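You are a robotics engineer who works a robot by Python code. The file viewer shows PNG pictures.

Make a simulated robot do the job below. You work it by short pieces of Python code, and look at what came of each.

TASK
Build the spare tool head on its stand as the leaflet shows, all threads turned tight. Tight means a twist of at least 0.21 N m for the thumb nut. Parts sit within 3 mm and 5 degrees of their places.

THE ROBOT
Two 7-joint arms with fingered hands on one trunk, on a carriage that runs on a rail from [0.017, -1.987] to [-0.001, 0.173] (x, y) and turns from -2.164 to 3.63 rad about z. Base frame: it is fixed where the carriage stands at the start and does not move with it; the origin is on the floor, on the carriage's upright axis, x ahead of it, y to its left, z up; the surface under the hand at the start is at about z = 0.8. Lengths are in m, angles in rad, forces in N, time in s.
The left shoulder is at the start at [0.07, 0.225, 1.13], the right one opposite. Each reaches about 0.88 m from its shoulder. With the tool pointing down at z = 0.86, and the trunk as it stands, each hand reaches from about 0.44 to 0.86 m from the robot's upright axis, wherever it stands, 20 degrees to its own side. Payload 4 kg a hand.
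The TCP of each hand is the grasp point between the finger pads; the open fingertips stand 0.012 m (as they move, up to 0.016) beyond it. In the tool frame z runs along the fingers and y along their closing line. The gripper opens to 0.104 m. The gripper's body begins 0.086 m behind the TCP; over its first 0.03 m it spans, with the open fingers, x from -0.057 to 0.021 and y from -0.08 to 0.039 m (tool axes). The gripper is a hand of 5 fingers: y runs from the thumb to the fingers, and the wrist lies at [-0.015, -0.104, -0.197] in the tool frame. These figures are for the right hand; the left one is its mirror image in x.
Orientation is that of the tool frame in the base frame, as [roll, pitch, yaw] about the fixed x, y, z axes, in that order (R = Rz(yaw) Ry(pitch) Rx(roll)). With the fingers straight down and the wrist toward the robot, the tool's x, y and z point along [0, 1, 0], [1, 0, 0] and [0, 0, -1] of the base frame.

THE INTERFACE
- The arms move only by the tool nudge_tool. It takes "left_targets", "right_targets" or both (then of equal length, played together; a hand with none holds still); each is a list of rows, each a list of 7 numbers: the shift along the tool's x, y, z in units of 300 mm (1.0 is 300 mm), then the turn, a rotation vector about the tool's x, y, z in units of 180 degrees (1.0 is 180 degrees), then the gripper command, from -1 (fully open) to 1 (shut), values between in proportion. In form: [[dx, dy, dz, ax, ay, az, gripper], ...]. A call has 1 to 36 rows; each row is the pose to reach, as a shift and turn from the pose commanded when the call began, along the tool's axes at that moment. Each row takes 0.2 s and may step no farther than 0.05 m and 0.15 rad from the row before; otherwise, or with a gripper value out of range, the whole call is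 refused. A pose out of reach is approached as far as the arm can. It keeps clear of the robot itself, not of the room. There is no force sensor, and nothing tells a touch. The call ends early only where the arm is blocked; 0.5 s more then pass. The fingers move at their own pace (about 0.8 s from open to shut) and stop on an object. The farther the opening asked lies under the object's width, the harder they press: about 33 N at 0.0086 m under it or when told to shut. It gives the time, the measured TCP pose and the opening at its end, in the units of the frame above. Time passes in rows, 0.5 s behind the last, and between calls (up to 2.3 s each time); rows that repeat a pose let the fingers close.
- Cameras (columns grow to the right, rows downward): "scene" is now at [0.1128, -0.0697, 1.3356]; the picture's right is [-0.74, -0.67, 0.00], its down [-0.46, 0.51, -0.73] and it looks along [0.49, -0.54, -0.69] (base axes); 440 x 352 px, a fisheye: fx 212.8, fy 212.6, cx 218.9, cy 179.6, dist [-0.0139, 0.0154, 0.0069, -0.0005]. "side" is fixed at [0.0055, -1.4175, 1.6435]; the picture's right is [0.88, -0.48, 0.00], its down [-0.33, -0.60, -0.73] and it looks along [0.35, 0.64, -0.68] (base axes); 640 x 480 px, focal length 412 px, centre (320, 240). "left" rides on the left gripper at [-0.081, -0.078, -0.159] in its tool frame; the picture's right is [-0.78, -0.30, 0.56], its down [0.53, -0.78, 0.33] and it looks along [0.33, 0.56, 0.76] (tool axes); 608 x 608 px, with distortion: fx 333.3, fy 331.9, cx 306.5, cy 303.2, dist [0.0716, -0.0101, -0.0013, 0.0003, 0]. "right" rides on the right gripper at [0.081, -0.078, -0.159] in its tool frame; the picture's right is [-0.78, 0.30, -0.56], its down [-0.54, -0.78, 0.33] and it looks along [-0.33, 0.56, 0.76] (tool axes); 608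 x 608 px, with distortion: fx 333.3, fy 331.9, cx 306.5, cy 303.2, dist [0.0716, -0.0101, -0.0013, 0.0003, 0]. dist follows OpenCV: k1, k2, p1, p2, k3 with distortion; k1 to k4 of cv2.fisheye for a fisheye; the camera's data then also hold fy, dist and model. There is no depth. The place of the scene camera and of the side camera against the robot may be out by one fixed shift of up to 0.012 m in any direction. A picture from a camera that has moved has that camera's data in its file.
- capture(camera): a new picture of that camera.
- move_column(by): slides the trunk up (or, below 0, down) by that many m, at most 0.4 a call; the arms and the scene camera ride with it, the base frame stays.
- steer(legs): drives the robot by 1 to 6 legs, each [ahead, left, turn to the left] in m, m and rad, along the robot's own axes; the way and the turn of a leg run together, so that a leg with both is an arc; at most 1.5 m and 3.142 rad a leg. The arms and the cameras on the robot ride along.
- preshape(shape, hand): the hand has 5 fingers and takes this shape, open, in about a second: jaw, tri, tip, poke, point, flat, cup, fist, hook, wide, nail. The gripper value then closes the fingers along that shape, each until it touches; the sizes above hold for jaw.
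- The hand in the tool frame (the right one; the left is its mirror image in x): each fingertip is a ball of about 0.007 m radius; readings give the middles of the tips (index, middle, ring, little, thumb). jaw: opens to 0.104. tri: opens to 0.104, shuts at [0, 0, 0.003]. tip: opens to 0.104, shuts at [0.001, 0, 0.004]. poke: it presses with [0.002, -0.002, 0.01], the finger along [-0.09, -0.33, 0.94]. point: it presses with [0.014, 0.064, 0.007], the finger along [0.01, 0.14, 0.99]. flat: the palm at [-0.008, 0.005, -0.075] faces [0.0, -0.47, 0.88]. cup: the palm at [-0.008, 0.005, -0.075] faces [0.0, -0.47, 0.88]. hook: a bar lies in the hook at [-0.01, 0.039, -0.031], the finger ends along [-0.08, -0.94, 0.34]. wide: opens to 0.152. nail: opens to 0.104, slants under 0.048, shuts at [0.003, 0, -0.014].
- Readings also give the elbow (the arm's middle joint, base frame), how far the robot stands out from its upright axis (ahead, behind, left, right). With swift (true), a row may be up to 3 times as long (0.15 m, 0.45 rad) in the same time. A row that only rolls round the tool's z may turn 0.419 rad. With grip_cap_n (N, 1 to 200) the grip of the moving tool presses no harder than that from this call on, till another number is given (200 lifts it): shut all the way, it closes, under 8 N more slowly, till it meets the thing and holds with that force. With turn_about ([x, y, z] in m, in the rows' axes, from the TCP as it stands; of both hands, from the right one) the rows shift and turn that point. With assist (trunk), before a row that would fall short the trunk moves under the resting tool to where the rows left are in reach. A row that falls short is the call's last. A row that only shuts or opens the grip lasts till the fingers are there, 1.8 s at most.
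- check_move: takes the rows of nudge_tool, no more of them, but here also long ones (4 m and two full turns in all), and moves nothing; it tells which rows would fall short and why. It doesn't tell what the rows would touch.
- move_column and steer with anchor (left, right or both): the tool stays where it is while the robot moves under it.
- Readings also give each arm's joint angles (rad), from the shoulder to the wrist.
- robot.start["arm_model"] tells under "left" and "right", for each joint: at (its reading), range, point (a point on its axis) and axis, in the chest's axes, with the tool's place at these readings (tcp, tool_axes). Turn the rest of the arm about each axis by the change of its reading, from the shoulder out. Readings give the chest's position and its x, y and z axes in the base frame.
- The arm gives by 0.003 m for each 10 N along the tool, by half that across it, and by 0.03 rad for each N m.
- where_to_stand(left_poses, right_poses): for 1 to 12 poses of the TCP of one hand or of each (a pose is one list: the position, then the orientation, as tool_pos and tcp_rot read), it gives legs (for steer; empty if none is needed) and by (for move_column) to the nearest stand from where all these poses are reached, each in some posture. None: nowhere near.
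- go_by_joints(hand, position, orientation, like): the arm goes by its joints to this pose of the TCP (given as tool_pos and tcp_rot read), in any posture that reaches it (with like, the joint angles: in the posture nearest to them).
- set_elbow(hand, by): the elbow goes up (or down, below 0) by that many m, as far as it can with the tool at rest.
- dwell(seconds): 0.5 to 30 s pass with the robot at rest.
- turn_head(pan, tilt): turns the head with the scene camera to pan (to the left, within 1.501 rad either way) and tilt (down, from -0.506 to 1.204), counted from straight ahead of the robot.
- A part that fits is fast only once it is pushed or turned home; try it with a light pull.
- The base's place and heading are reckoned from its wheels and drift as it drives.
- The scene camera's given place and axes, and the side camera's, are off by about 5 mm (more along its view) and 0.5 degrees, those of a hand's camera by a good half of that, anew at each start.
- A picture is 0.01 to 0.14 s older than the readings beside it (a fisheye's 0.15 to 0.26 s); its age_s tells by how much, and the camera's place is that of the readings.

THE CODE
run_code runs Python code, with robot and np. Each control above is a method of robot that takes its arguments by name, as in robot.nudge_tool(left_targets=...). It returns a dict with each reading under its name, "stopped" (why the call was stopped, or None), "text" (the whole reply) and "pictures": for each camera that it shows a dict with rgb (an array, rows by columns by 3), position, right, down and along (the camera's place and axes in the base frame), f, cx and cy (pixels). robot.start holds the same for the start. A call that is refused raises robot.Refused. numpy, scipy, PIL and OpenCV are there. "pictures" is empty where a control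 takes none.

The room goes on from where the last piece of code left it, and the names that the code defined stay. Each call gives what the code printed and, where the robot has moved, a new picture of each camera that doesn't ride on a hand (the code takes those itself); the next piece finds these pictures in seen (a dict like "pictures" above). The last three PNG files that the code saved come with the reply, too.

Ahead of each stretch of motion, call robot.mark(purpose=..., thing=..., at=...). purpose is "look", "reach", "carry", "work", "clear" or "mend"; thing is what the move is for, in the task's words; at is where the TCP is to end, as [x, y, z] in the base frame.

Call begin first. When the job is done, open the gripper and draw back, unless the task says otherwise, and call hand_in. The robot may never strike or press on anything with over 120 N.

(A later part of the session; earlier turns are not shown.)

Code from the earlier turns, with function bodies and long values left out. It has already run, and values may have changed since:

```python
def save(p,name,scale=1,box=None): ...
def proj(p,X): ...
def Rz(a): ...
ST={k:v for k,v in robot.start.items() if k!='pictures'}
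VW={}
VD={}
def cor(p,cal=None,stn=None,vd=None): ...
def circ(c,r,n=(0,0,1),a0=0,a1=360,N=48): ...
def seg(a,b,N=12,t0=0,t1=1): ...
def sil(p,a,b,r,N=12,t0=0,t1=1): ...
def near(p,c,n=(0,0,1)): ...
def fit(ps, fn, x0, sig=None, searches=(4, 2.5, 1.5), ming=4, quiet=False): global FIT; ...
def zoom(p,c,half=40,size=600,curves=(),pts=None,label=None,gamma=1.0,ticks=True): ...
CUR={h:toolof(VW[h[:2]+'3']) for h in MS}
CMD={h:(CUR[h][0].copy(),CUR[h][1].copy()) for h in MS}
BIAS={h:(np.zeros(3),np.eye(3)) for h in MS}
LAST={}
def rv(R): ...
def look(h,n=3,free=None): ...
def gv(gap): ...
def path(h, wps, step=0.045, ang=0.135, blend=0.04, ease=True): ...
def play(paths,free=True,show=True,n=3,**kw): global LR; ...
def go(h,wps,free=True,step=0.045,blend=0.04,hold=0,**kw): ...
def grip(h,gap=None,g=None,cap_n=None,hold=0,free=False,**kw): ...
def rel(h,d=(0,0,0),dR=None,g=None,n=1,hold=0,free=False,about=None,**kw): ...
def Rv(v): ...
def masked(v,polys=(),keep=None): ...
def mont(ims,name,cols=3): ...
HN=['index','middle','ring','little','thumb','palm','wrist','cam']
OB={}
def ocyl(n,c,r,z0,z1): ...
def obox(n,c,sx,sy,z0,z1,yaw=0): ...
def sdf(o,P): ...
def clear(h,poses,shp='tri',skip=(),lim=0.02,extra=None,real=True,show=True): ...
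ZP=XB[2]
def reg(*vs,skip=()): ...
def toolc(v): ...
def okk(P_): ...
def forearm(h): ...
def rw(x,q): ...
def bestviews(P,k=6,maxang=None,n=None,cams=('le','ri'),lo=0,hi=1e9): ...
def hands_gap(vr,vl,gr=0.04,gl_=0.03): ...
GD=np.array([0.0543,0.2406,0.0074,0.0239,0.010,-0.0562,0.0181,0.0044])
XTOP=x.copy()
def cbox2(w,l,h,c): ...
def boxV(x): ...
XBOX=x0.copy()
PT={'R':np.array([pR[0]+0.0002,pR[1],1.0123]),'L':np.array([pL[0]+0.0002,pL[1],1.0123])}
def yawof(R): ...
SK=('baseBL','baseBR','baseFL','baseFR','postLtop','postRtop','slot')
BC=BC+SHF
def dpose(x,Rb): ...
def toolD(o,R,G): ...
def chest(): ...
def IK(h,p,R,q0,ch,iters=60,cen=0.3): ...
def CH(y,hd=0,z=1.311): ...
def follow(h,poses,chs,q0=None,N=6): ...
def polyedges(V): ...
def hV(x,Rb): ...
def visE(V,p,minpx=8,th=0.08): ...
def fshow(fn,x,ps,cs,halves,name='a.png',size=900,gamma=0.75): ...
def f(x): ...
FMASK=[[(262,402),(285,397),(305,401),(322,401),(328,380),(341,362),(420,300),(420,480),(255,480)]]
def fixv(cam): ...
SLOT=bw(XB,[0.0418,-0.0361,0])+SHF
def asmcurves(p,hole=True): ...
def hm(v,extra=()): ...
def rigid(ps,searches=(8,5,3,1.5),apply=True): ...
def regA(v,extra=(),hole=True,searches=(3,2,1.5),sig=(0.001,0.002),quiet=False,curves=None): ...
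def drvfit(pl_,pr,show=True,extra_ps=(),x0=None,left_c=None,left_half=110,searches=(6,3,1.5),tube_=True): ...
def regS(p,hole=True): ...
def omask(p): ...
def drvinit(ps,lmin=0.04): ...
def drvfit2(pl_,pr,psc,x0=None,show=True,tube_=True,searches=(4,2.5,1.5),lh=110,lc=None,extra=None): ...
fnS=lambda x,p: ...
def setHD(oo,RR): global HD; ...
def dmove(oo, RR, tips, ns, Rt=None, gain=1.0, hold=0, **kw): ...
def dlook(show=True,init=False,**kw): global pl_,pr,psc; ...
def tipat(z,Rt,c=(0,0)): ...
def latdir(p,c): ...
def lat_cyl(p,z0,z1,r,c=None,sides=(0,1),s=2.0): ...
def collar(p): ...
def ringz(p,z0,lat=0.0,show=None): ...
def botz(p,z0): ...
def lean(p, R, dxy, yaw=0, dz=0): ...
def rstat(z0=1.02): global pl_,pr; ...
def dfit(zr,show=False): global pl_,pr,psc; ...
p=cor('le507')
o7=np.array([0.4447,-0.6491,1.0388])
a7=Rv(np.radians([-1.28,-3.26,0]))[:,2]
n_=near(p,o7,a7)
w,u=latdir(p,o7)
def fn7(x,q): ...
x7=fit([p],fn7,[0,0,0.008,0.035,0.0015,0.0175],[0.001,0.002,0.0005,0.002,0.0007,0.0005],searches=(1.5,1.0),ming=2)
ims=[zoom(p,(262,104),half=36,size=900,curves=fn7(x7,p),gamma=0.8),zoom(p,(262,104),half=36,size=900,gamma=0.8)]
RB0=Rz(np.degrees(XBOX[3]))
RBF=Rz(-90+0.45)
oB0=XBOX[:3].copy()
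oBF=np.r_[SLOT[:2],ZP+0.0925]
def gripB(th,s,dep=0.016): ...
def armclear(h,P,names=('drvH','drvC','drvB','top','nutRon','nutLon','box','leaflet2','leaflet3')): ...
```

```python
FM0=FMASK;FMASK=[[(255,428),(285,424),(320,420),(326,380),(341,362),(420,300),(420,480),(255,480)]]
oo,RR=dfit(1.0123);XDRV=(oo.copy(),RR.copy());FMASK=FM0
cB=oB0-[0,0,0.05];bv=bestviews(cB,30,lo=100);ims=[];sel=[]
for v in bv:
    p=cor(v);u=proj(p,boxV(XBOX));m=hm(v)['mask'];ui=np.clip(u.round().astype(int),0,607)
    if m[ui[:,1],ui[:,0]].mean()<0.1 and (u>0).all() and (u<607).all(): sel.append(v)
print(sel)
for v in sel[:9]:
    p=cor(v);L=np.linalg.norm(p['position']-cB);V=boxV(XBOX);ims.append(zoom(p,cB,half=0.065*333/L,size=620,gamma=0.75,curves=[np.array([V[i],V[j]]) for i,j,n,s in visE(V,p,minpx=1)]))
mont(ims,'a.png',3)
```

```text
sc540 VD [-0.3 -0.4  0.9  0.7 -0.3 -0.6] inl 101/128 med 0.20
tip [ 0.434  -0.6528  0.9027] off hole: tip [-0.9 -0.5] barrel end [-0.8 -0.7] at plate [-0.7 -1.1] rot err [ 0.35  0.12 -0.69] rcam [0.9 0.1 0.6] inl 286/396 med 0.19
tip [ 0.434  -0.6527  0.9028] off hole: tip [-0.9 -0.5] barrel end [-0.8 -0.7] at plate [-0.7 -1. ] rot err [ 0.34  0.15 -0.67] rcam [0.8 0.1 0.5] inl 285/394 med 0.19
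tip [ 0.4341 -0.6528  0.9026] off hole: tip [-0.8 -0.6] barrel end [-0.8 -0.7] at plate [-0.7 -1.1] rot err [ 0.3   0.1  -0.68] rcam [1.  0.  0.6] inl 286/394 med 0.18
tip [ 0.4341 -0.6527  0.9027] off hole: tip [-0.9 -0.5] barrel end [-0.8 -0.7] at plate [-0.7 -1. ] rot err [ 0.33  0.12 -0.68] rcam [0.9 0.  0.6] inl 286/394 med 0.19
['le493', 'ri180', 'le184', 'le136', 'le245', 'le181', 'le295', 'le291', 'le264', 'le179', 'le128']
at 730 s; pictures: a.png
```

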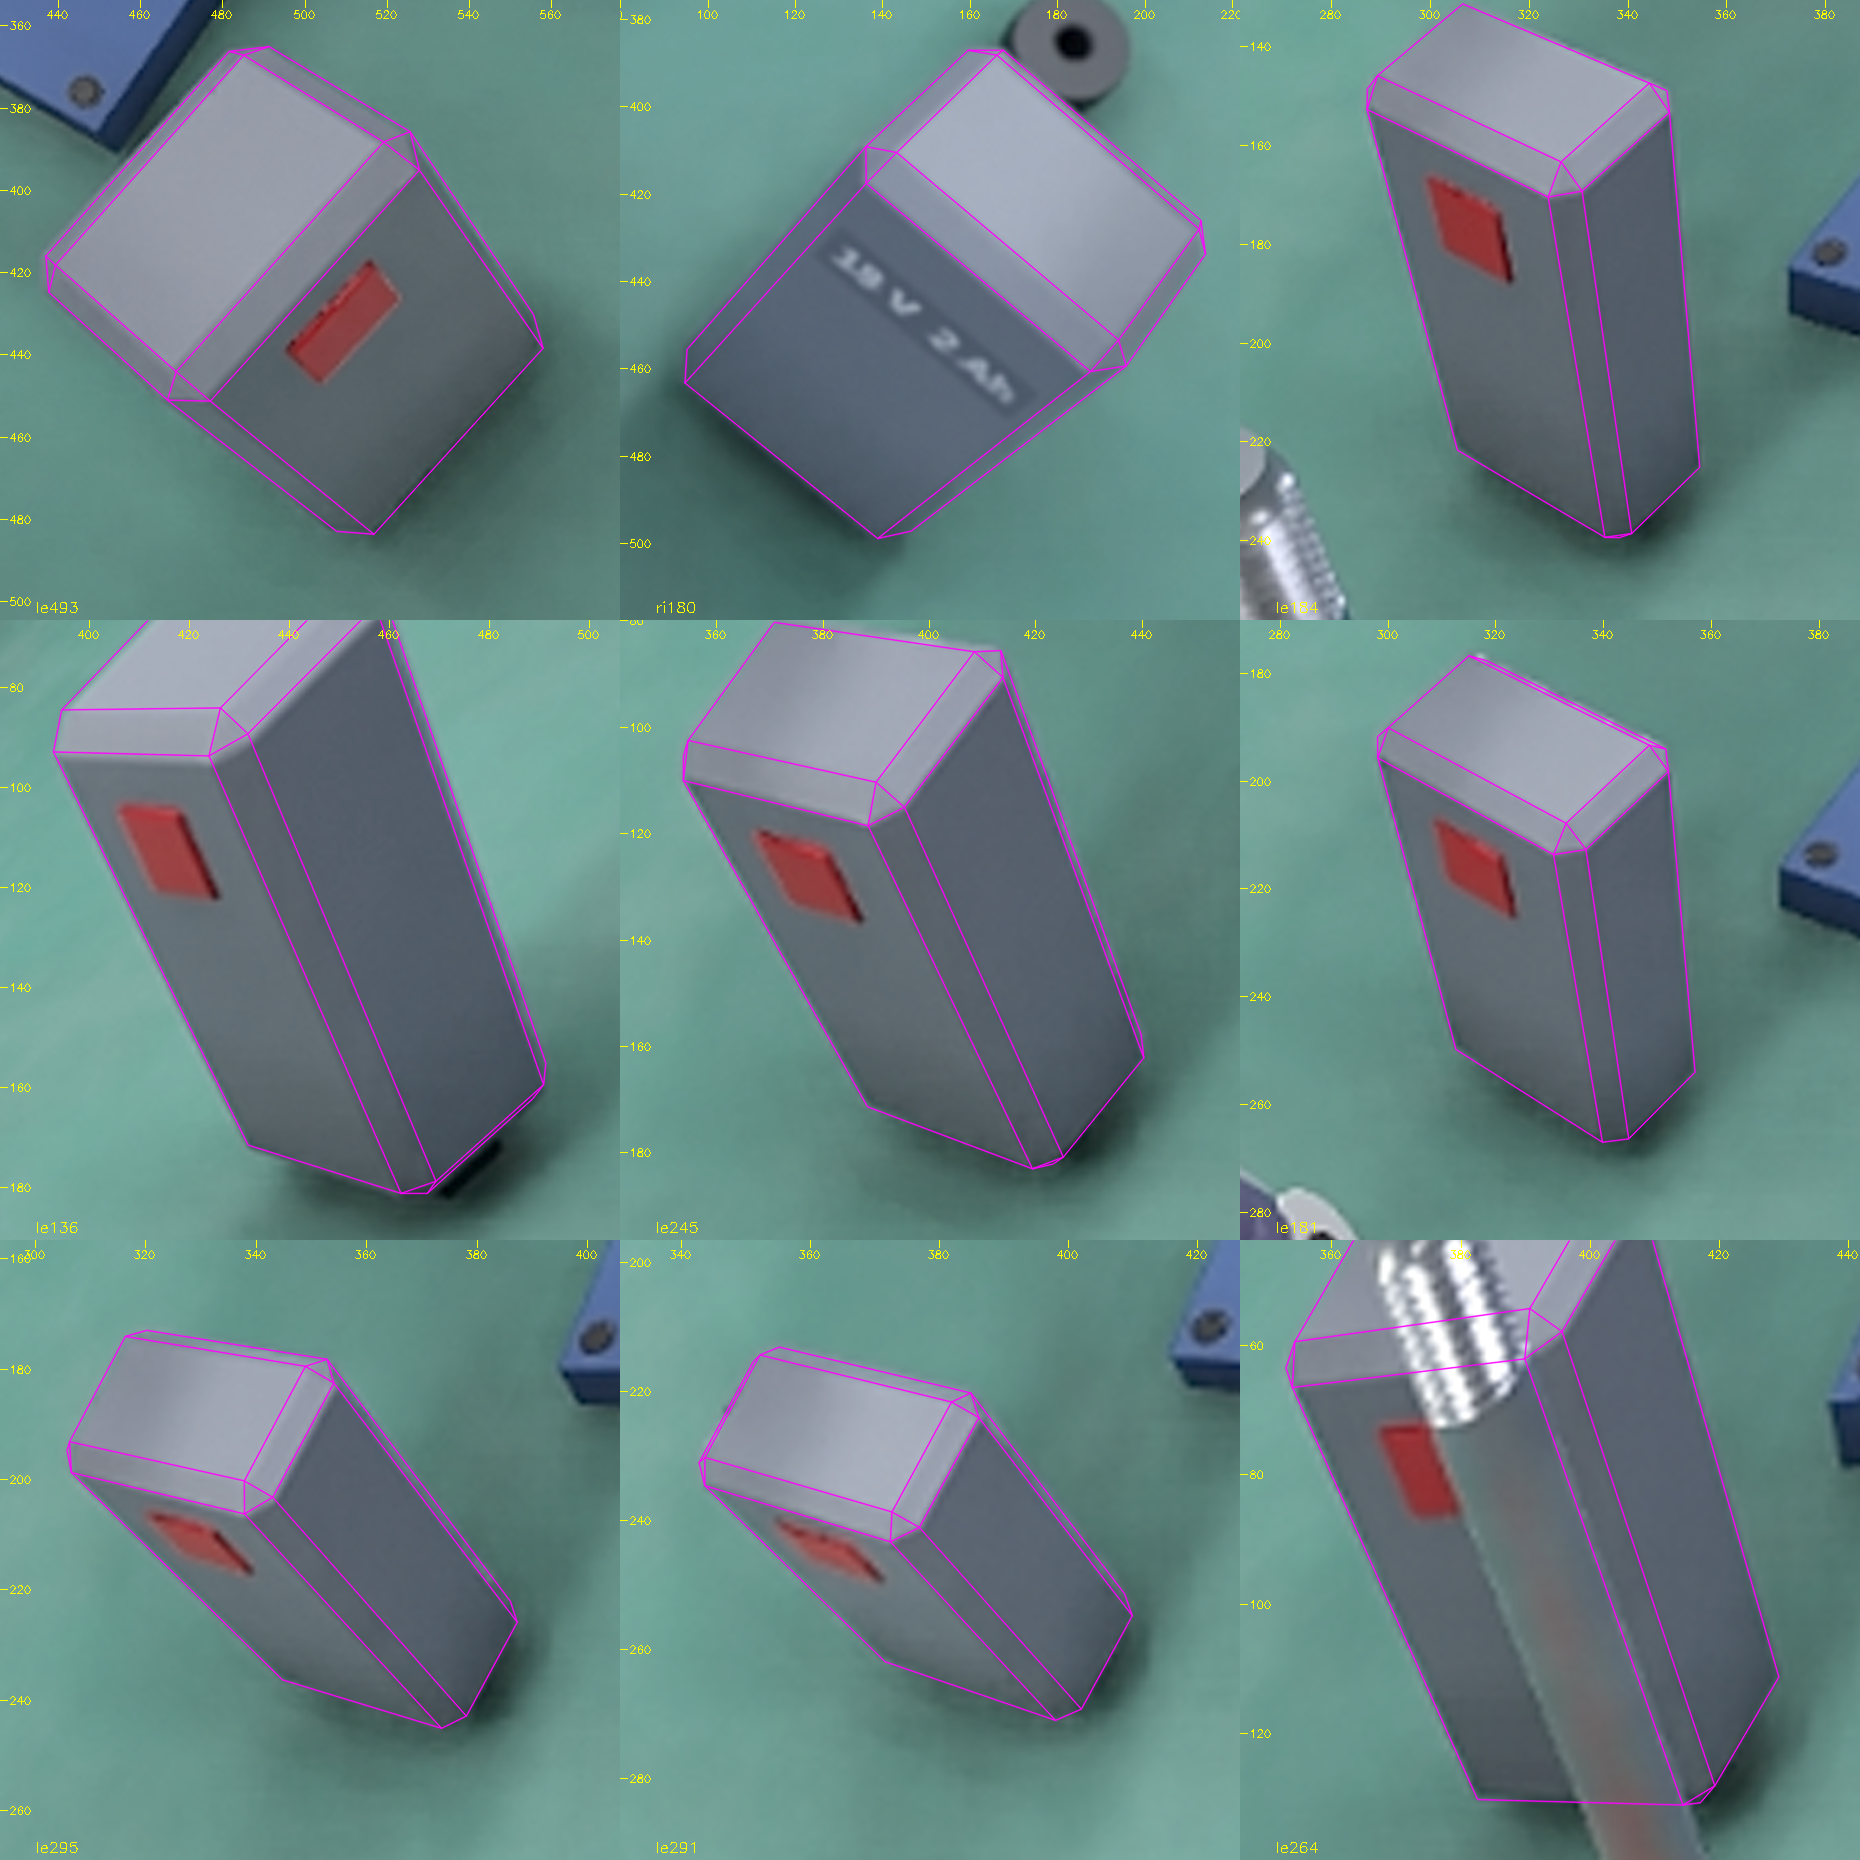

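```python
def boxsph(G):
    P=np.array([[a,b,c] for a in(-0.018,0,0.018) for b in(-0.007,0.007) for c in np.linspace(-0.008,-0.085,6)]+[[a,0,-0.095] for a in(-0.012,0,0.012)]);r=np.r_[np.full(36,0.0085),np.full(3,0.006)]
    return np.c_[(P-G[0])@G[1],r]
for th in (6,10,14):
    G=gripB(th,-1);pk=toolD(oB0,RB0,G);f0=toolD(oBF,RBF,G);print(th)
    clear('right',[(f0[0]+[0,0,dz],f0[1],gv(0.068)) for dz in(0,0.01,0.02,0.04)],lim=0.035)
    p0,R0c=CUR['right']
    wps=[(p0-0.06*R0c[:,2],R0c,None,0.03),(np.array([0.55,-0.78,1.06]),Rz(-35)@pk[1],None),(pk[0]+[0,0.004,0.07],pk[1],None),(pk[0]+[0,0,0.04],pk[1],None)]
    vr=path('right',wps,blend=0.04);okk({'right':vr+[(pk[0],pk[1],0)]});clear('right',vr,lim=0.03,real=False);hands_gap(vr+[f0],[CUR['left']],gr=0.07,gl_=0.048)
    print(follow('right',[CUR['right']]+[w[:2] for w in wps]+[pk],[chest()]*6)[-1])
```

```text
6
right clear: {'top': (np.float64(8.9), 'index', 3), 'red': (np.float64(17.5), 'index', 0), 'drvH': (np.float64(17.6), 'thumb', 3), 'cube': (np.float64(21.8), 'index', 0), 'drvB': (np.float64(22.1), 'thumb', 0), 'lens': (np.float64(29.9), 'index', 0), 'nutRon': (np.float64(31.0), 'thumb', 1), 'blue': (np.float64(31.9), 'index', 0), 'silR': (np.float64(34.5), 'thumb', 0)}
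every row is in reach
right clear: {'drvH': (np.float64(11.4), 'thumb', 0), 'box': (np.float64(21.7), 'middle', 16), 'drvB': (np.float64(27.1), 'thumb', 0)}
hands gap 63 mm at row 17
(array([ 1.28,  0.19, -1.83,  0.71,  1.94, -1.73, -2.48]), 0.0, 0.26, array([ 0.4 , -0.97,  1.21]))
10
right clear: {'top': (np.float64(10.0), 'index', 3), 'red': (np.float64(18.0), 'index', 0), 'cube': (np.float64(22.5), 'index', 0), 'drvH': (np.float64(23.2), 'thumb', 3), 'drvB': (np.float64(27.5), 'thumb', 0), 'lens': (np.float64(30.4), 'index', 0), 'blue': (np.float64(32.7), 'index', 0), 'nutRon': (np.float64(34.2), 'thumb', 3)}
every row is in reach
right clear: {'drvH': (np.float64(11.4), 'thumb', 0), 'box': (np.float64(21.2), 'middle', 16), 'drvB': (np.float64(26.9), 'thumb', 0)}
hands gap 61 mm at row 17
(array([ 1.28,  0.15, -1.87,  0.66,  1.92, -1.75, -2.46]), 0.0001, 0.24, array([ 0.4 , -0.95,  1.21]))
14
right clear: {'top': (np.float64(10.8), 'index', 3), 'red': (np.float64(18.5), 'index', 0), 'cube': (np.float64(23.4), 'index', 0), 'drvH': (np.float64(25.4), 'cam', 0), 'drvB': (np.float64(27.8), 'thumb', 1), 'lens': (np.float64(30.7), 'index', 0), 'blue': (np.float64(33.5), 'index', 0)}
every row is in reach
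right clear: {'drvH': (np.float64(11.4), 'thumb', 0), 'box': (np.float64(20.7), 'middle', 15), 'drvB': (np.float64(27.2), 'thumb', 0)}
hands gap 59 mm at row 16
(array([ 1.28,  0.09, -1.89,  0.6 ,  1.91, -1.79, -2.44]), 0.0001, 0.21, array([ 0.4 , -0.94,  1.21]))
at 730 s; pictures: scene, side
```

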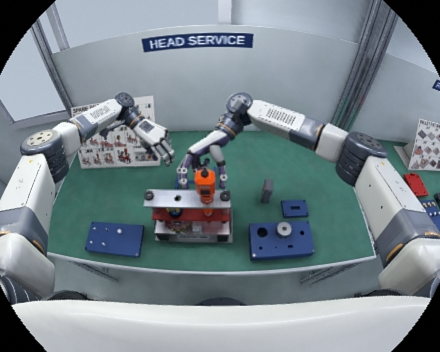

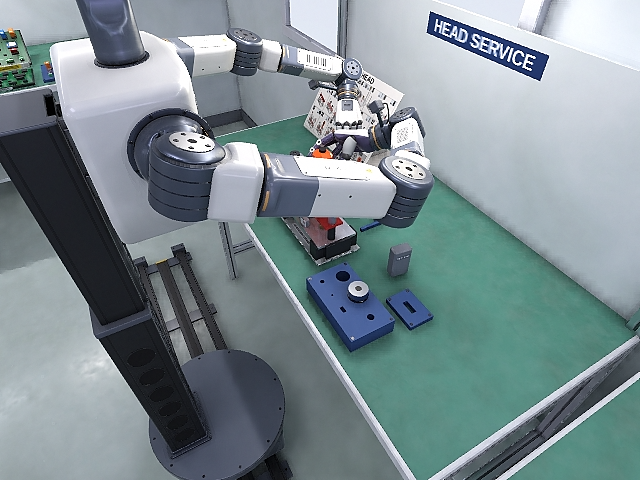

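```python
GB=gripB(12,-1);GB=(GB[0]-GB[1]@[0.0008,-0.0006,0],GB[1]);pk=toolD(oB0,RB0,GB)
p0,R0c=CUR['right'];BIAS['right']=(p0-CMD['right'][0],R0c@CMD['right'][1].T)
wps=[(p0-0.06*R0c[:,2],R0c,None,0.025),(np.array([0.55,-0.78,1.06]),Rz(-35)@pk[1],None),(pk[0]+[0,0.004,0.08],pk[1],None),(pk[0]+[0,0,0.04],pk[1],None,0.03)]
vr=path('right',wps,blend=0.04)
if okk({'right':vr+[(pk[0],pk[1],0)]}):
    robot.mark(purpose="reach",thing="battery",at=[float(v) for v in pk[0]])
    play({'right':vr});print(ST['right_joint angles'],ST['right_fingertips']);forearm('right')
    look('left');pl_,pr=reg(skip=SK)
    V=boxV(XBOX);mont([zoom(pr,oB0-[0,0,0.02],half=110,size=900,curves=[np.array([V[i],V[j]]) for i,j,n,s in visE(V,pr,minpx=1)]),VW[LAST['left']]['rgb']],'a.png',2)
```

```text
every row is in reach
right ri541 t 733.9 p [ 0.5499 -0.8562  0.9274] rot [ 11.74  -0.03 173.21] meas-cmd [-0.6  0.3  0.6] [ 0.35 -0.25  0.18] gap 0.0734 chest z 1.311
[1.293, 0.211, -1.688, 0.796, 1.792, -1.862, -2.344] [[0.0089, 0.044, 0.0037], [-0.0086, 0.0457, 0.0041], [-0.0249, -0.0066, -0.0562], [-0.036, -0.0076, -0.0623], [-0.0003, -0.0461, 0.0029]]
right forearm {} wrist [ 0.6597 -0.8141  1.1171] elbow [ 0.3966 -0.9743  1.2157]
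le542 3 lm, med 0.16 [ 0.2  0.1  0.  -0.3  0.5  0.1]
ri541 9 lm, med 0.21 [-0.  -0.4  0.7  1.  -0.4 -0.5]
at 734 s; pictures: scene, side, a.png
```

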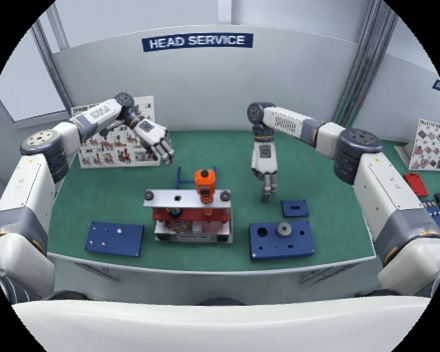

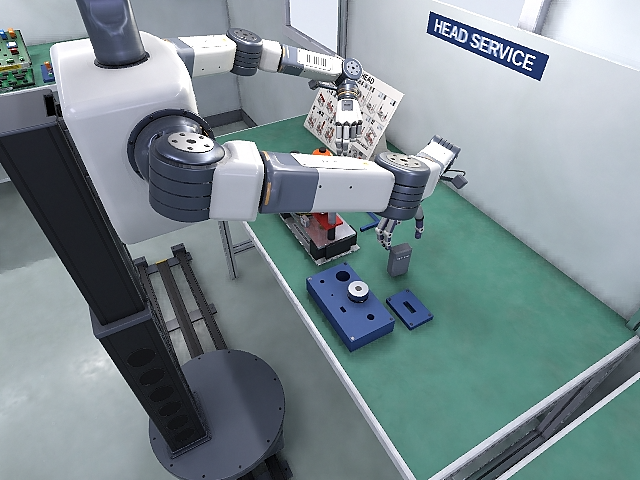

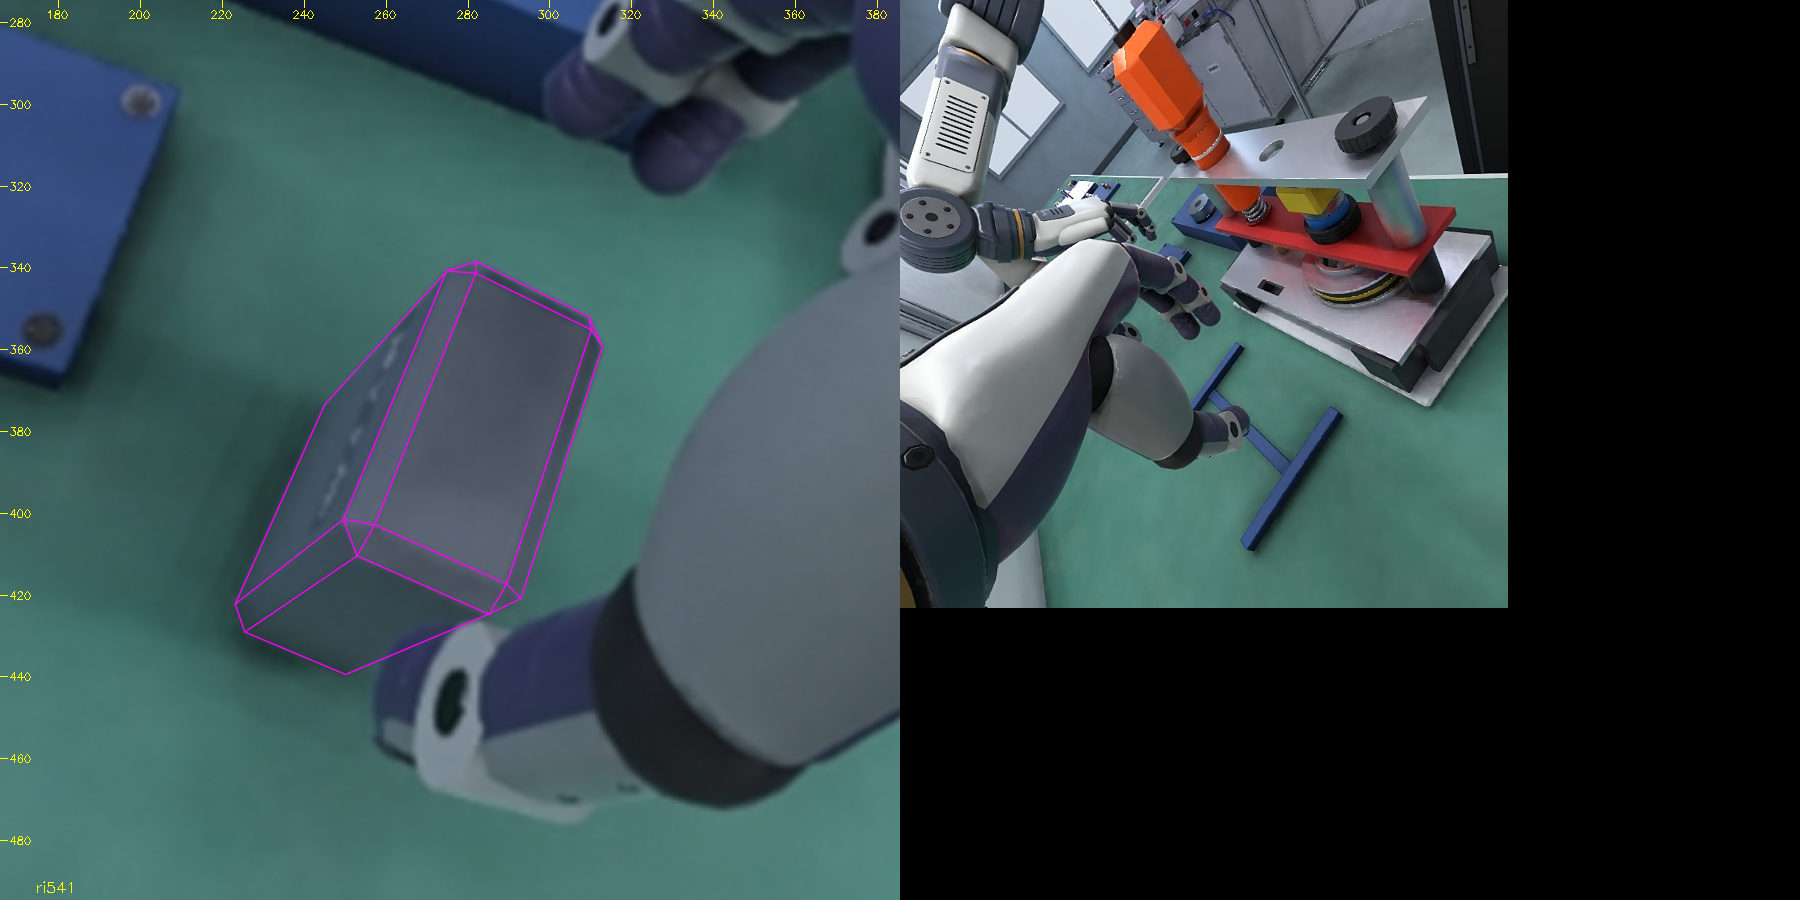

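```python
BV=cbox2(*XBOX[4:8])
def bV(x,Rb): o,R=dpose(x,Rb);return o+BV@R.T
def bfn(x0,ps,Rb,inner=True):
    V0=bV(x0,Rb);E={p['name']:[e for e in visE(V0,p,minpx=7,th=0.12) if e[3] or inner] for p in ps}
    return lambda x,p:(lambda V:[seg(V[i],V[j],n,0.12,0.88) for i,j,n,s in E[p['name']]])(bV(x,Rb))
TM=[[(256,440),(268,426),(290,424),(320,414),(326,380),(341,362),(420,300),(420,480),(255,480)]]
def btips(o,R):
    tc,Rc=toolc(LAST['right']);t=((tc+np.array(ST['right_fingertips'])@Rc.T-o)@R*1000).round(1)[[0,1,4]];print('tips in box frame',t.tolist());return t
pm=masked(LAST['right'],TM);x=np.r_[oB0,0,0,0];x=fit([pm],bfn(x,[pm],RB0),x,[0.001,0.001,0.0003,0,0,0.01],searches=(2,1.5),ming=2)
oB1,RB1=dpose(x,RB0);pk=toolD(oB1,RB1,GB);dcal=toolc(LAST['right'])[0]-CUR['right'][0];print(pk[0],dcal)
go('right',[(pk[0]-dcal,pk[1],None,0.015)])
pr,=reg(LAST['right'],skip=SK);pm=masked(LAST['right'],TM);x=np.r_[oB1,0,0,0];fn=bfn(x,[pm],RB1);x=fit([pm],fn,x,[0.001,0.001,0.0003,0,0,0.01],searches=(3,1.5),ming=2);oB2,RB2=dpose(x,RB1);t=btips(oB2,RB2)
save(zoom(pm,(300,370),half=110,size=900,curves=fn(x,pm)),'a.png')
```

```text
fit [ 0.5506 -0.8577  0.8999  0.      0.     -0.0087] sd [0.1  0.09 0.25 0.   0.   3.67] inl 150/204 med 0.16
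[ 0.5502 -0.8562  0.8867] [-0.0009 -0.0001 -0.0003]
right ri543 t 735.0 p [ 0.5524 -0.8595  0.8867] rot [ 12.25   0.03 172.57] meas-cmd [ 0.7 -3.2  0.2] [ 0.09 -0.25  0.14] gap 0.0734 chest z 1.3109
ri543 3 lm, med 0.86 [ 1.1  0.6  0.5 -1.   1.6  0.5]
fit [ 0.5508 -0.8589  0.9001  0.      0.     -0.0007] sd [0.1  0.08 0.22 0.   0.   2.98] inl 180/225 med 0.20
tips in box frame [[-42.4, -8.2, -15.4], [-44.1, 8.9, -19.4], [47.7, 0.9, -16.5]]
at 735 s; pictures: scene, side, a.png
```

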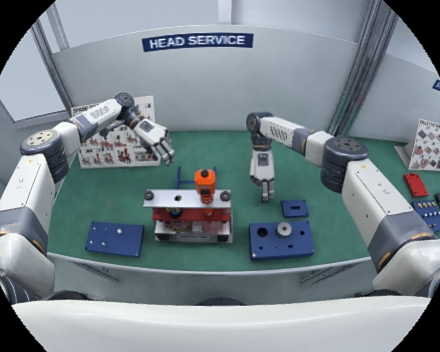

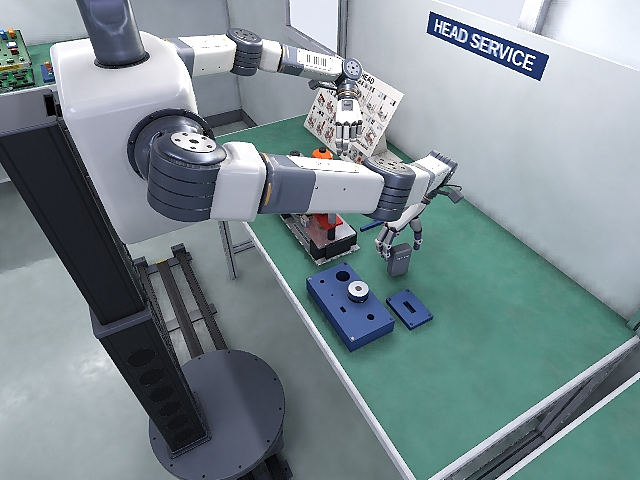

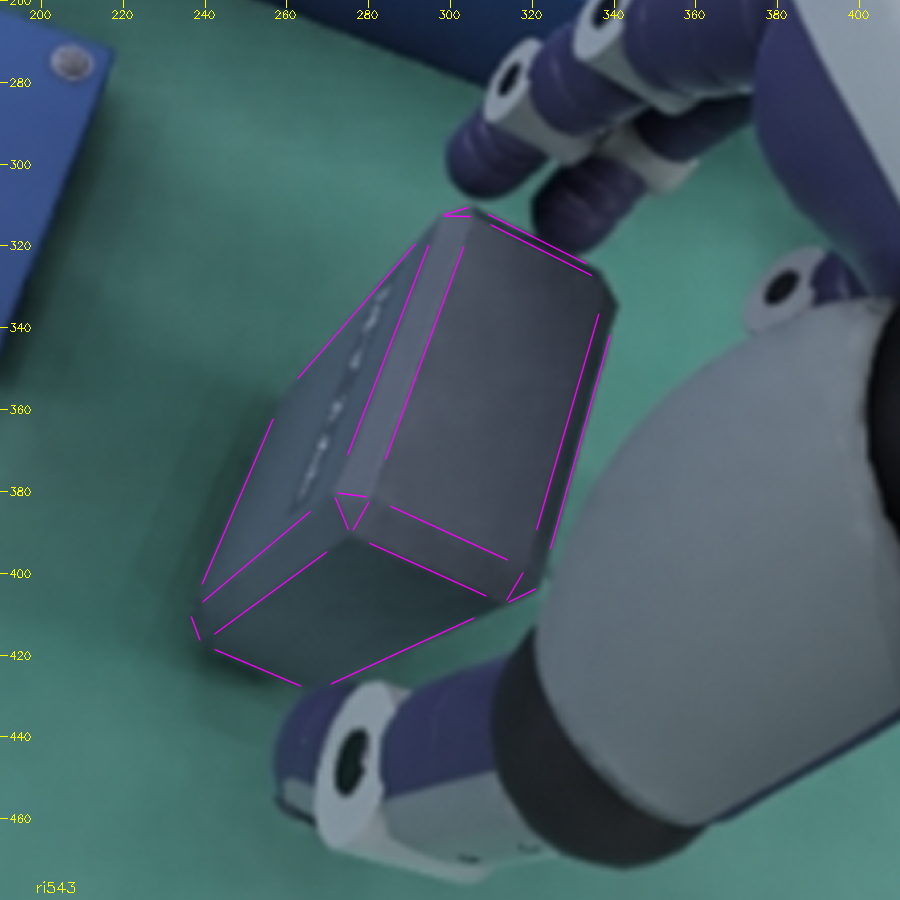

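```python
grip('right',g=1.0,cap_n=20,hold=1)
GM=[[(262,402),(285,397),(305,401),(322,401),(328,380),(341,362),(420,300),(420,480),(255,480)]]
VD[LAST['right']]=VD[pr['name']].copy();pm=masked(LAST['right'],GM);x=np.r_[oB2,0,0,0]
for s in((6,3,1.5),(2,1.5)): fn=bfn(x,[pm],RB2);x=fit([pm],fn,x,[0.002,0.002,0.001,0.03,0.03,0.03],searches=s,ming=2)
oB3,RB3=dpose(x,RB2);t=btips(oB3,RB3);print(np.degrees(x[3:]))
save(zoom(pm,(300,370),half=110,size=900,curves=fn(x,pm)),'a.png')
```

```text
right ri544 t 737.1 p [ 0.5522 -0.8593  0.8868] rot [ 12.27   0.15 172.6 ] meas-cmd [ 0.5 -3.   0.4] [ 0.06 -0.37  0.17] gap 0.0446 chest z 1.3109
 tips [[0.0088, 0.0302, 0.0039], [-0.008, 0.0309, 0.0038], [-0.0254, -0.0064, -0.0632], [-0.0361, -0.0075, -0.0677], [-0.0002, -0.0294, 0.0034]]
fit [ 0.552  -0.8595  0.901   0.0007  0.0087  0.0024] sd [0.16 0.13 0.33 2.65 2.06 3.02] inl 143/212 med 0.15
fit [ 0.552  -0.8595  0.9011  0.0014  0.0089  0.0022] sd [0.16 0.13 0.33 2.6  2.02 3.05] inl 142/212 med 0.15
tips in box frame [[-30.0, -7.4, -16.8], [-30.6, 9.0, -20.3], [29.6, 1.3, -17.5]]
[0.0812 0.5121 0.1238]
at 737 s; pictures: scene, side, a.png
```

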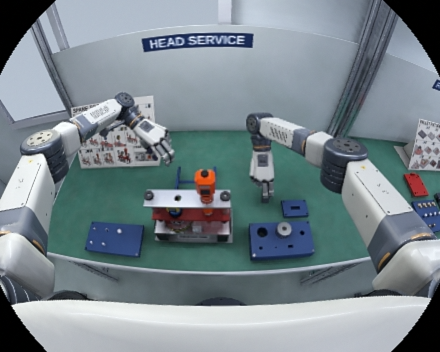

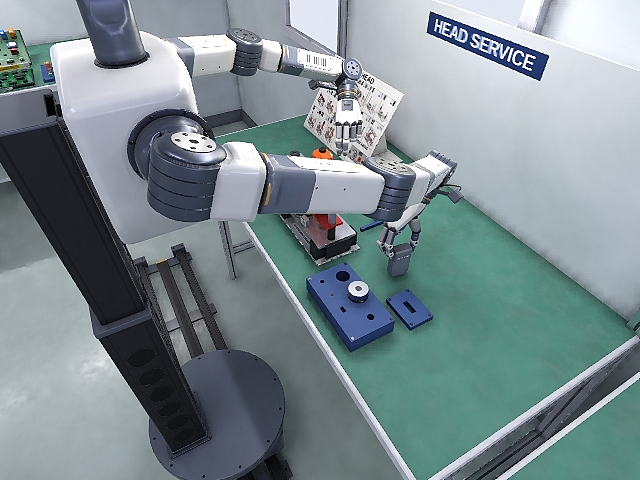

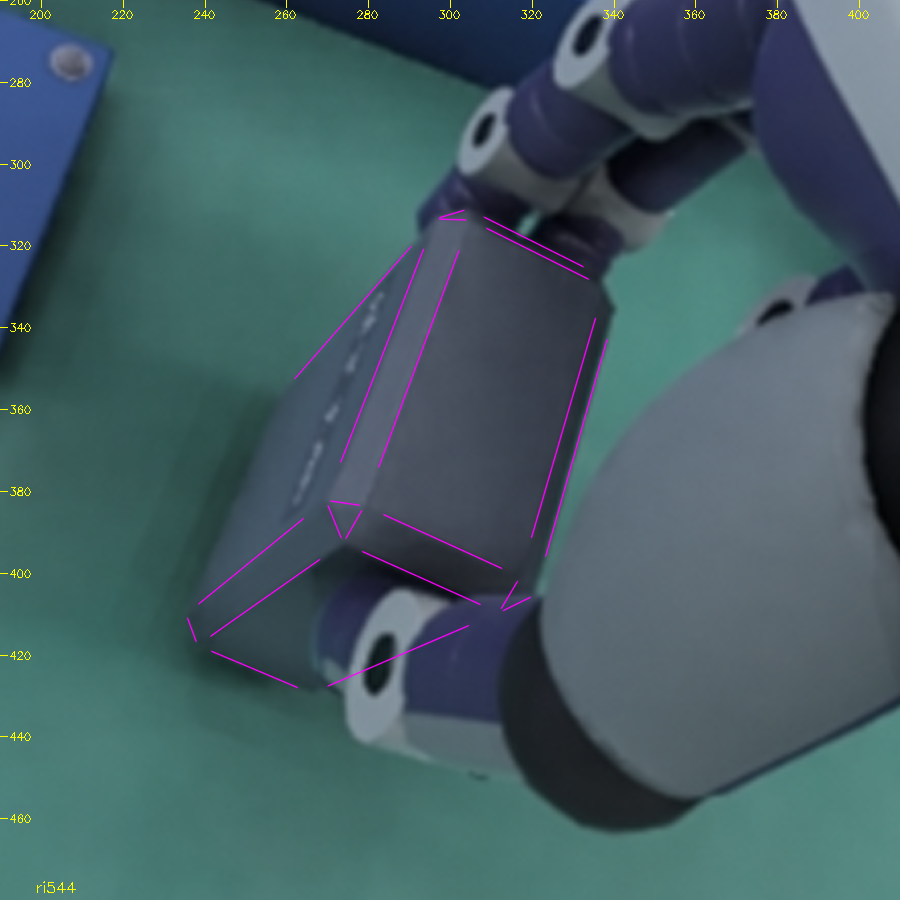

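```python
tc,Rc=toolc(LAST['right']);HB=(Rc.T@(oB3-tc),Rc.T@RB3)
def tool_box(o,R): Rt=R@HB[1].T;return np.asarray(o)-Rt@HB[0],Rt
def box_now(): tc,Rc=toolc(LAST['right']);return tc+Rc@HB[0],Rc@HB[1]
def bsph():
    P=np.array([[a,b,c] for a in(-0.018,0,0.018) for b in(-0.007,0.007) for c in np.linspace(-0.008,-0.085,6)]+[[a,0,-0.095] for a in(-0.012,0,0.012)]);return np.c_[HB[0]+P@HB[1].T,np.r_[np.full(36,0.0085),np.full(3,0.006)]]
BIAS['right']=(np.array([0.0,-0.001,0.0]),BIAS['right'][1])
W=[tool_box(oB3+[0,0,0.045],RB3),tool_box([0.55,-0.78,0.995],Rz(-40)@RB3),tool_box([0.525,-0.66,0.985],RBF),tool_box(oBF+[0.004,0,0.026],RBF),tool_box(oBF+[0,0,0.017],RBF)]
vr=path('right',[(W[0][0],W[0][1],None,0.02),(W[1][0],W[1][1],None),(W[2][0],W[2][1],None,0.035),(W[3][0],W[3][1],None,0.015),(W[4][0],W[4][1],None,0.008)],blend=0.03,ang=0.11)
ok=okk({'right':vr});b=clear('right',[(p,R,gv(0.046)) for p,R,g in vr],lim=0.025,real=False,extra=bsph(),skip=('box',));hands_gap(vr,[CUR['left']],gr=0.046,gl_=0.048);print(len(vr))
```

```text
every row is in reach
right clear: {'base': (np.float64(8.5), 'held', 20), 'red': (np.float64(9.0), 'held', 20), 'table': (np.float64(10.0), 'held', 0), 'drvB': (np.float64(15.6), 'held', 20), 'top': (np.float64(16.1), 'index', 20), 'ring': (np.float64(18.2), 'held', 20), 'seat': (np.float64(21.5), 'held', 20), 'spring': (np.float64(24.1), 'held', 20)}
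hands gap 58 mm at row 19
21
at 737 s; pictures: scene, side
```

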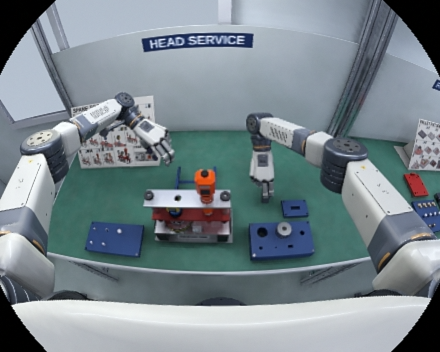

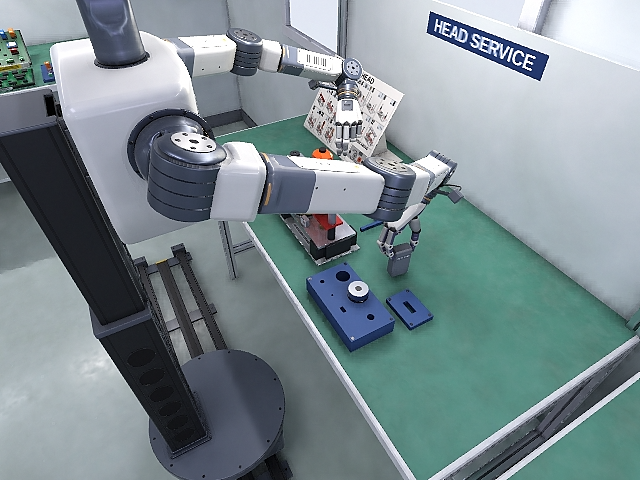

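```python
vr=path('right',[(W[0][0],W[0][1],None,0.02),(W[1][0],W[1][1],None),(W[2][0],W[2][1],None,0.035),(tool_box(oBF+[0.003,0,0.021],RBF)[0],W[3][1],None,0.018)],blend=0.03,ang=0.11)
robot.mark(purpose="carry",thing="battery",at=[float(v) for v in tool_box(oBF,RBF)[0]])
play({'right':vr});print(ST['right_fingertips'],ST['right_joint angles']);OB.pop('box')
look('left');o,R=box_now();x=np.r_[o,0,0,0];pl_,pr=cor(LAST['left']),cor(LAST['right']);fn=bfn(x,[pl_,pr],R)
mont([zoom(pl_,o-[0,0,0.06],half=110,size=900,curves=fn(x,pl_)+[(c,1) for c in asmcurves(pl_)]),zoom(pr,(300,370),half=230,size=900,curves=fn(x,pr)+[(c,1) for c in asmcurves(pr)])],'a.png',2)
```

```text
right ri545 t 741.4 p [ 0.4911 -0.6333  0.9561] rot [12.23  0.76 90.21] meas-cmd [-0.7 -3.  -0.7] [ 0.   -0.23  0.08] gap 0.0437 chest z 1.3113
[[0.0088, 0.0302, 0.0039], [-0.0089, 0.0308, 0.0045], [-0.0253, -0.0057, -0.0662], [-0.0374, -0.0062, -0.0697], [-0.0002, -0.0294, 0.0034]] [1.244, 0.312, -1.581, 1.391, 1.819, -0.963, -0.609]
at 741 s; pictures: scene, side, a.png
```

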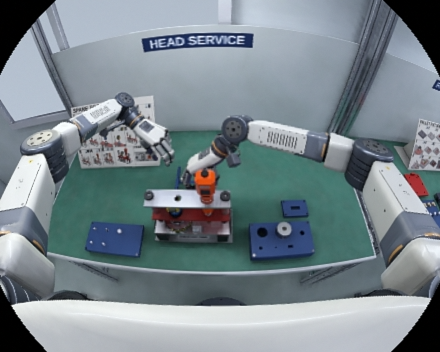

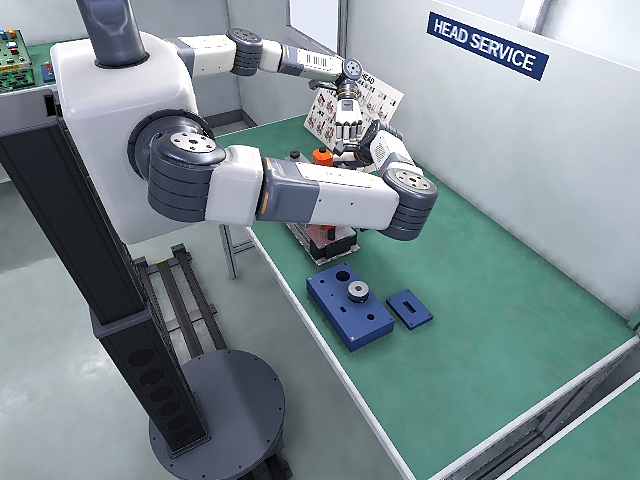

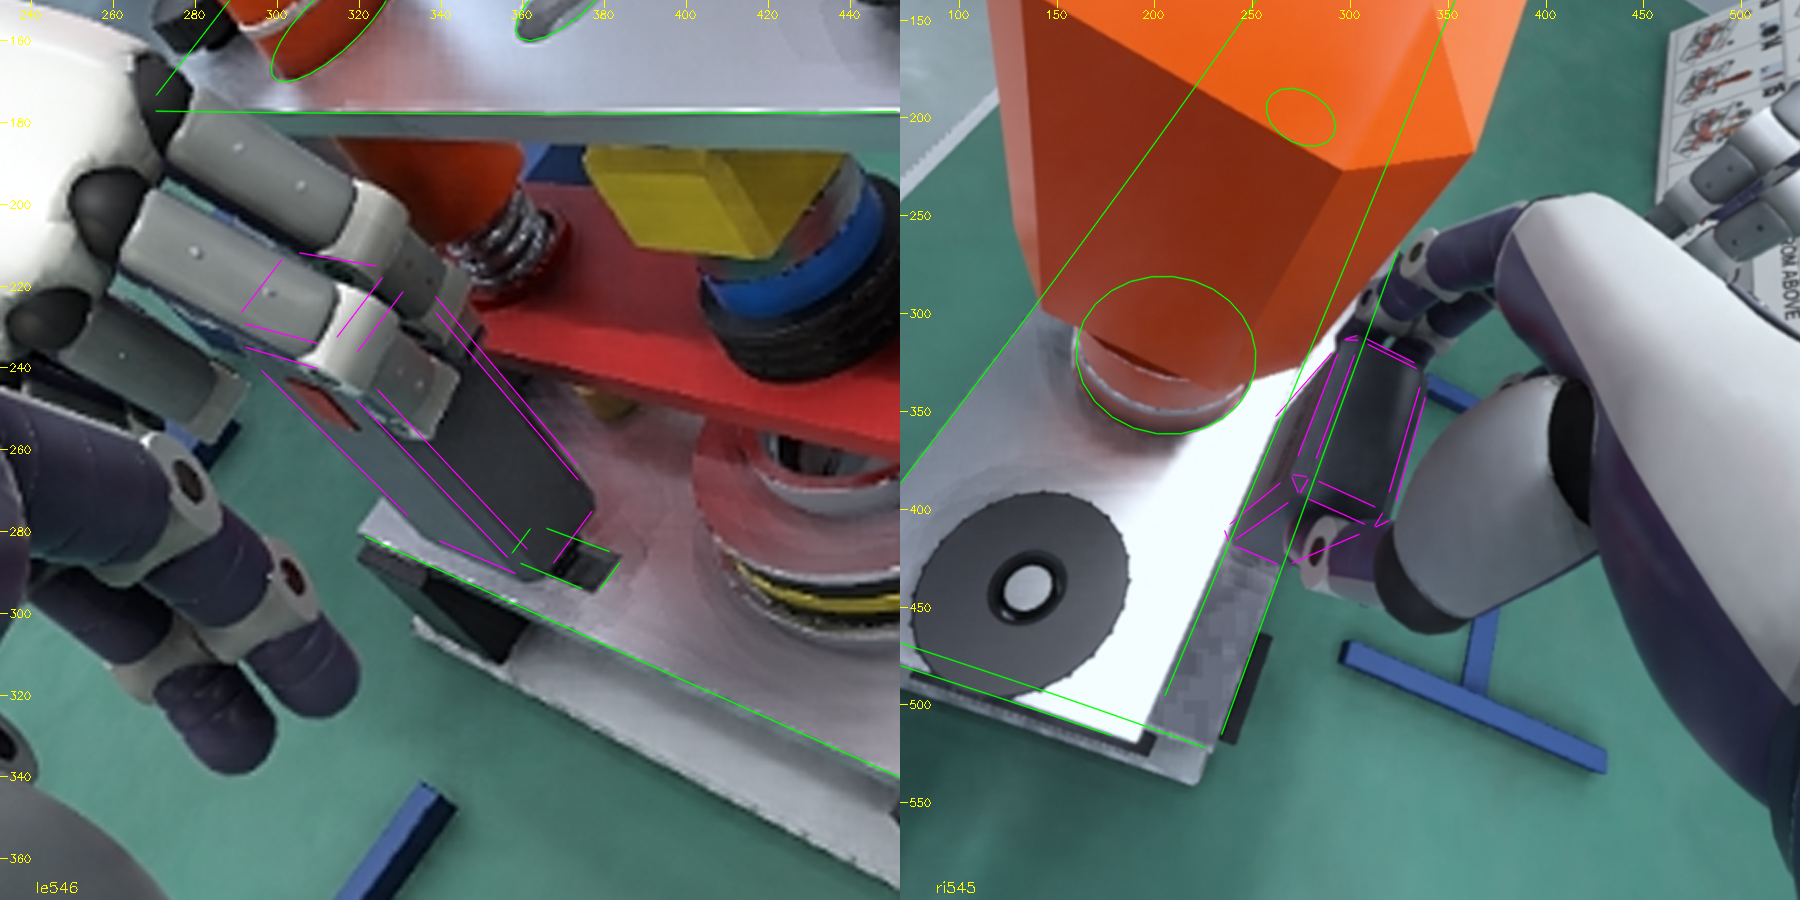

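```python
def rcurves(p):
    X=np.r_[XTOP[:3],0,0,XTOP[5]];W,L=GD[:2];Q=Rz(0.45);B=lambda a,b,z=0:BC+Q@np.array([a,b,z])
    return [seg(rw(X,[W/2,-L/2,0]),rw(X,[W/2,-0.06,0]),20,0.03,0.97),seg(rw(X,[-W/2,-L/2,0]),rw(X,[-W/2,-0.06,0]),12,0.03,0.97),seg(rw(X,[-W/2,-L/2,0]),rw(X,[W/2,-L/2,0]),14,0.05,0.95),
            seg(B(0.06,-0.1222),B(0.06,-0.065),16,0.03,0.97),seg(B(0.035,-0.1222),B(0.06,-0.1222),8,0.05,0.95),circ(np.r_[PT['R'][:2],1.0138],0.0138,N=30)]
pl_=regA(LAST['left'],hole=False,extra=[[(230,140),(300,160),(355,225),(385,275),(372,292),(330,285),(230,260)]])
pr=regA(LAST['right'],curves=rcurves(None),searches=(10,6,3,1.5),sig=(0.002,0.004))
o,R=box_now()
def bfit(pl_,pr,x0=None,show=True,lmask=None,searches=((5,3,1.5),(2,1.5))):
    o,R=box_now();x=np.r_[o,0,0,0,0,0,0] if x0 is None else x0
    # left: keep only what lies below the fingers; right: mask the top plate and the thumb
    uL=proj(pl_,np.array([o+R@[0,0,-0.04]]))[0];d=proj(pl_,np.array([o+R@[0,0,-0.09]]))[0]-uL;d/=np.linalg.norm(d);n=np.array([-d[1],d[0]])
    pL=masked(pl_['name'],keep=[[uL+n*80,uL-n*80,uL-n*80+d*120,uL+n*80+d*120]])
    X=np.r_[XTOP[:3],0,0,XTOP[5]];e=proj(pr,np.array([rw(X,[GD[0]/2+0.001,y,-GD[2]]) for y in(-0.12,-0.06,0,0.05)]))
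    pR=masked(pr['name'],GM+[np.r_[e,[[0,0],[0,600]]]])
    for s in searches:
        f0=bfn(x[:6],[pL,pR],R);fn=lambda x,p:f0(np.r_[x[:3]+(x[6:9] if p['cam']=='right' else 0),x[3:6]],p)
        x=fit([pL,pR],fn,x,[0.003,0.003,0.002,0.04,0.04,0.04,0.0005,0.0005,0.0005],searches=s,ming=2,quiet=True)
    oo,RR=dpose(x,R);tg=oo+RR@[0,0,-0.1005]
    print('top',oo.round(4),'tongue end off slot',((tg[:2]-SLOT[:2])*1000).round(1),'z over plate %.1f'%((tg[2]-ZP)*1000),'rot err',np.round(rv(RR@RBF.T),2),'rcam',(x[6:9]*1000).round(1),'inl %d/%d med %.2f'%(FIT['inl'],FIT['tot'],FIT['med']),'sd',(FIT['sd'][:6]*1000).round(1))
    if show: mont([zoom(pl_,oo-[0,0,0.07],half=60,size=900,gamma=0.7,curves=fn(x,pL)+[(c,1) for c in asmcurves(pl_)]),zoom(pr,(240,410),half=150,size=900,gamma=0.6,curves=fn(x,pR)+[(c,1) for c in rcurves(pr)])],'a.png',2)
    return oo,RR
oo,RR=bfit(pl_,pr)
```

```text
le546 VD [-0.6  0.2 -0.5 -0.9  2.4 -3.1] inl 112/168 med 0.19
ri545 VD [ 2.  -0.4 -1.2  3.5 -4.  -0.4] inl 74/100 med 0.17
top [ 0.4899 -0.6314  0.9708] tongue end off slot [ 4.4 -0.9] z over plate 12.5 rot err [-0.34 -0.83 -0.2 ] rcam [-0.2 -0.4  0.4] inl 176/340 med 0.24 sd [0.3 0.4 0.4 2.4 3.5 4.2]
at 741 s; pictures: a.png
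```

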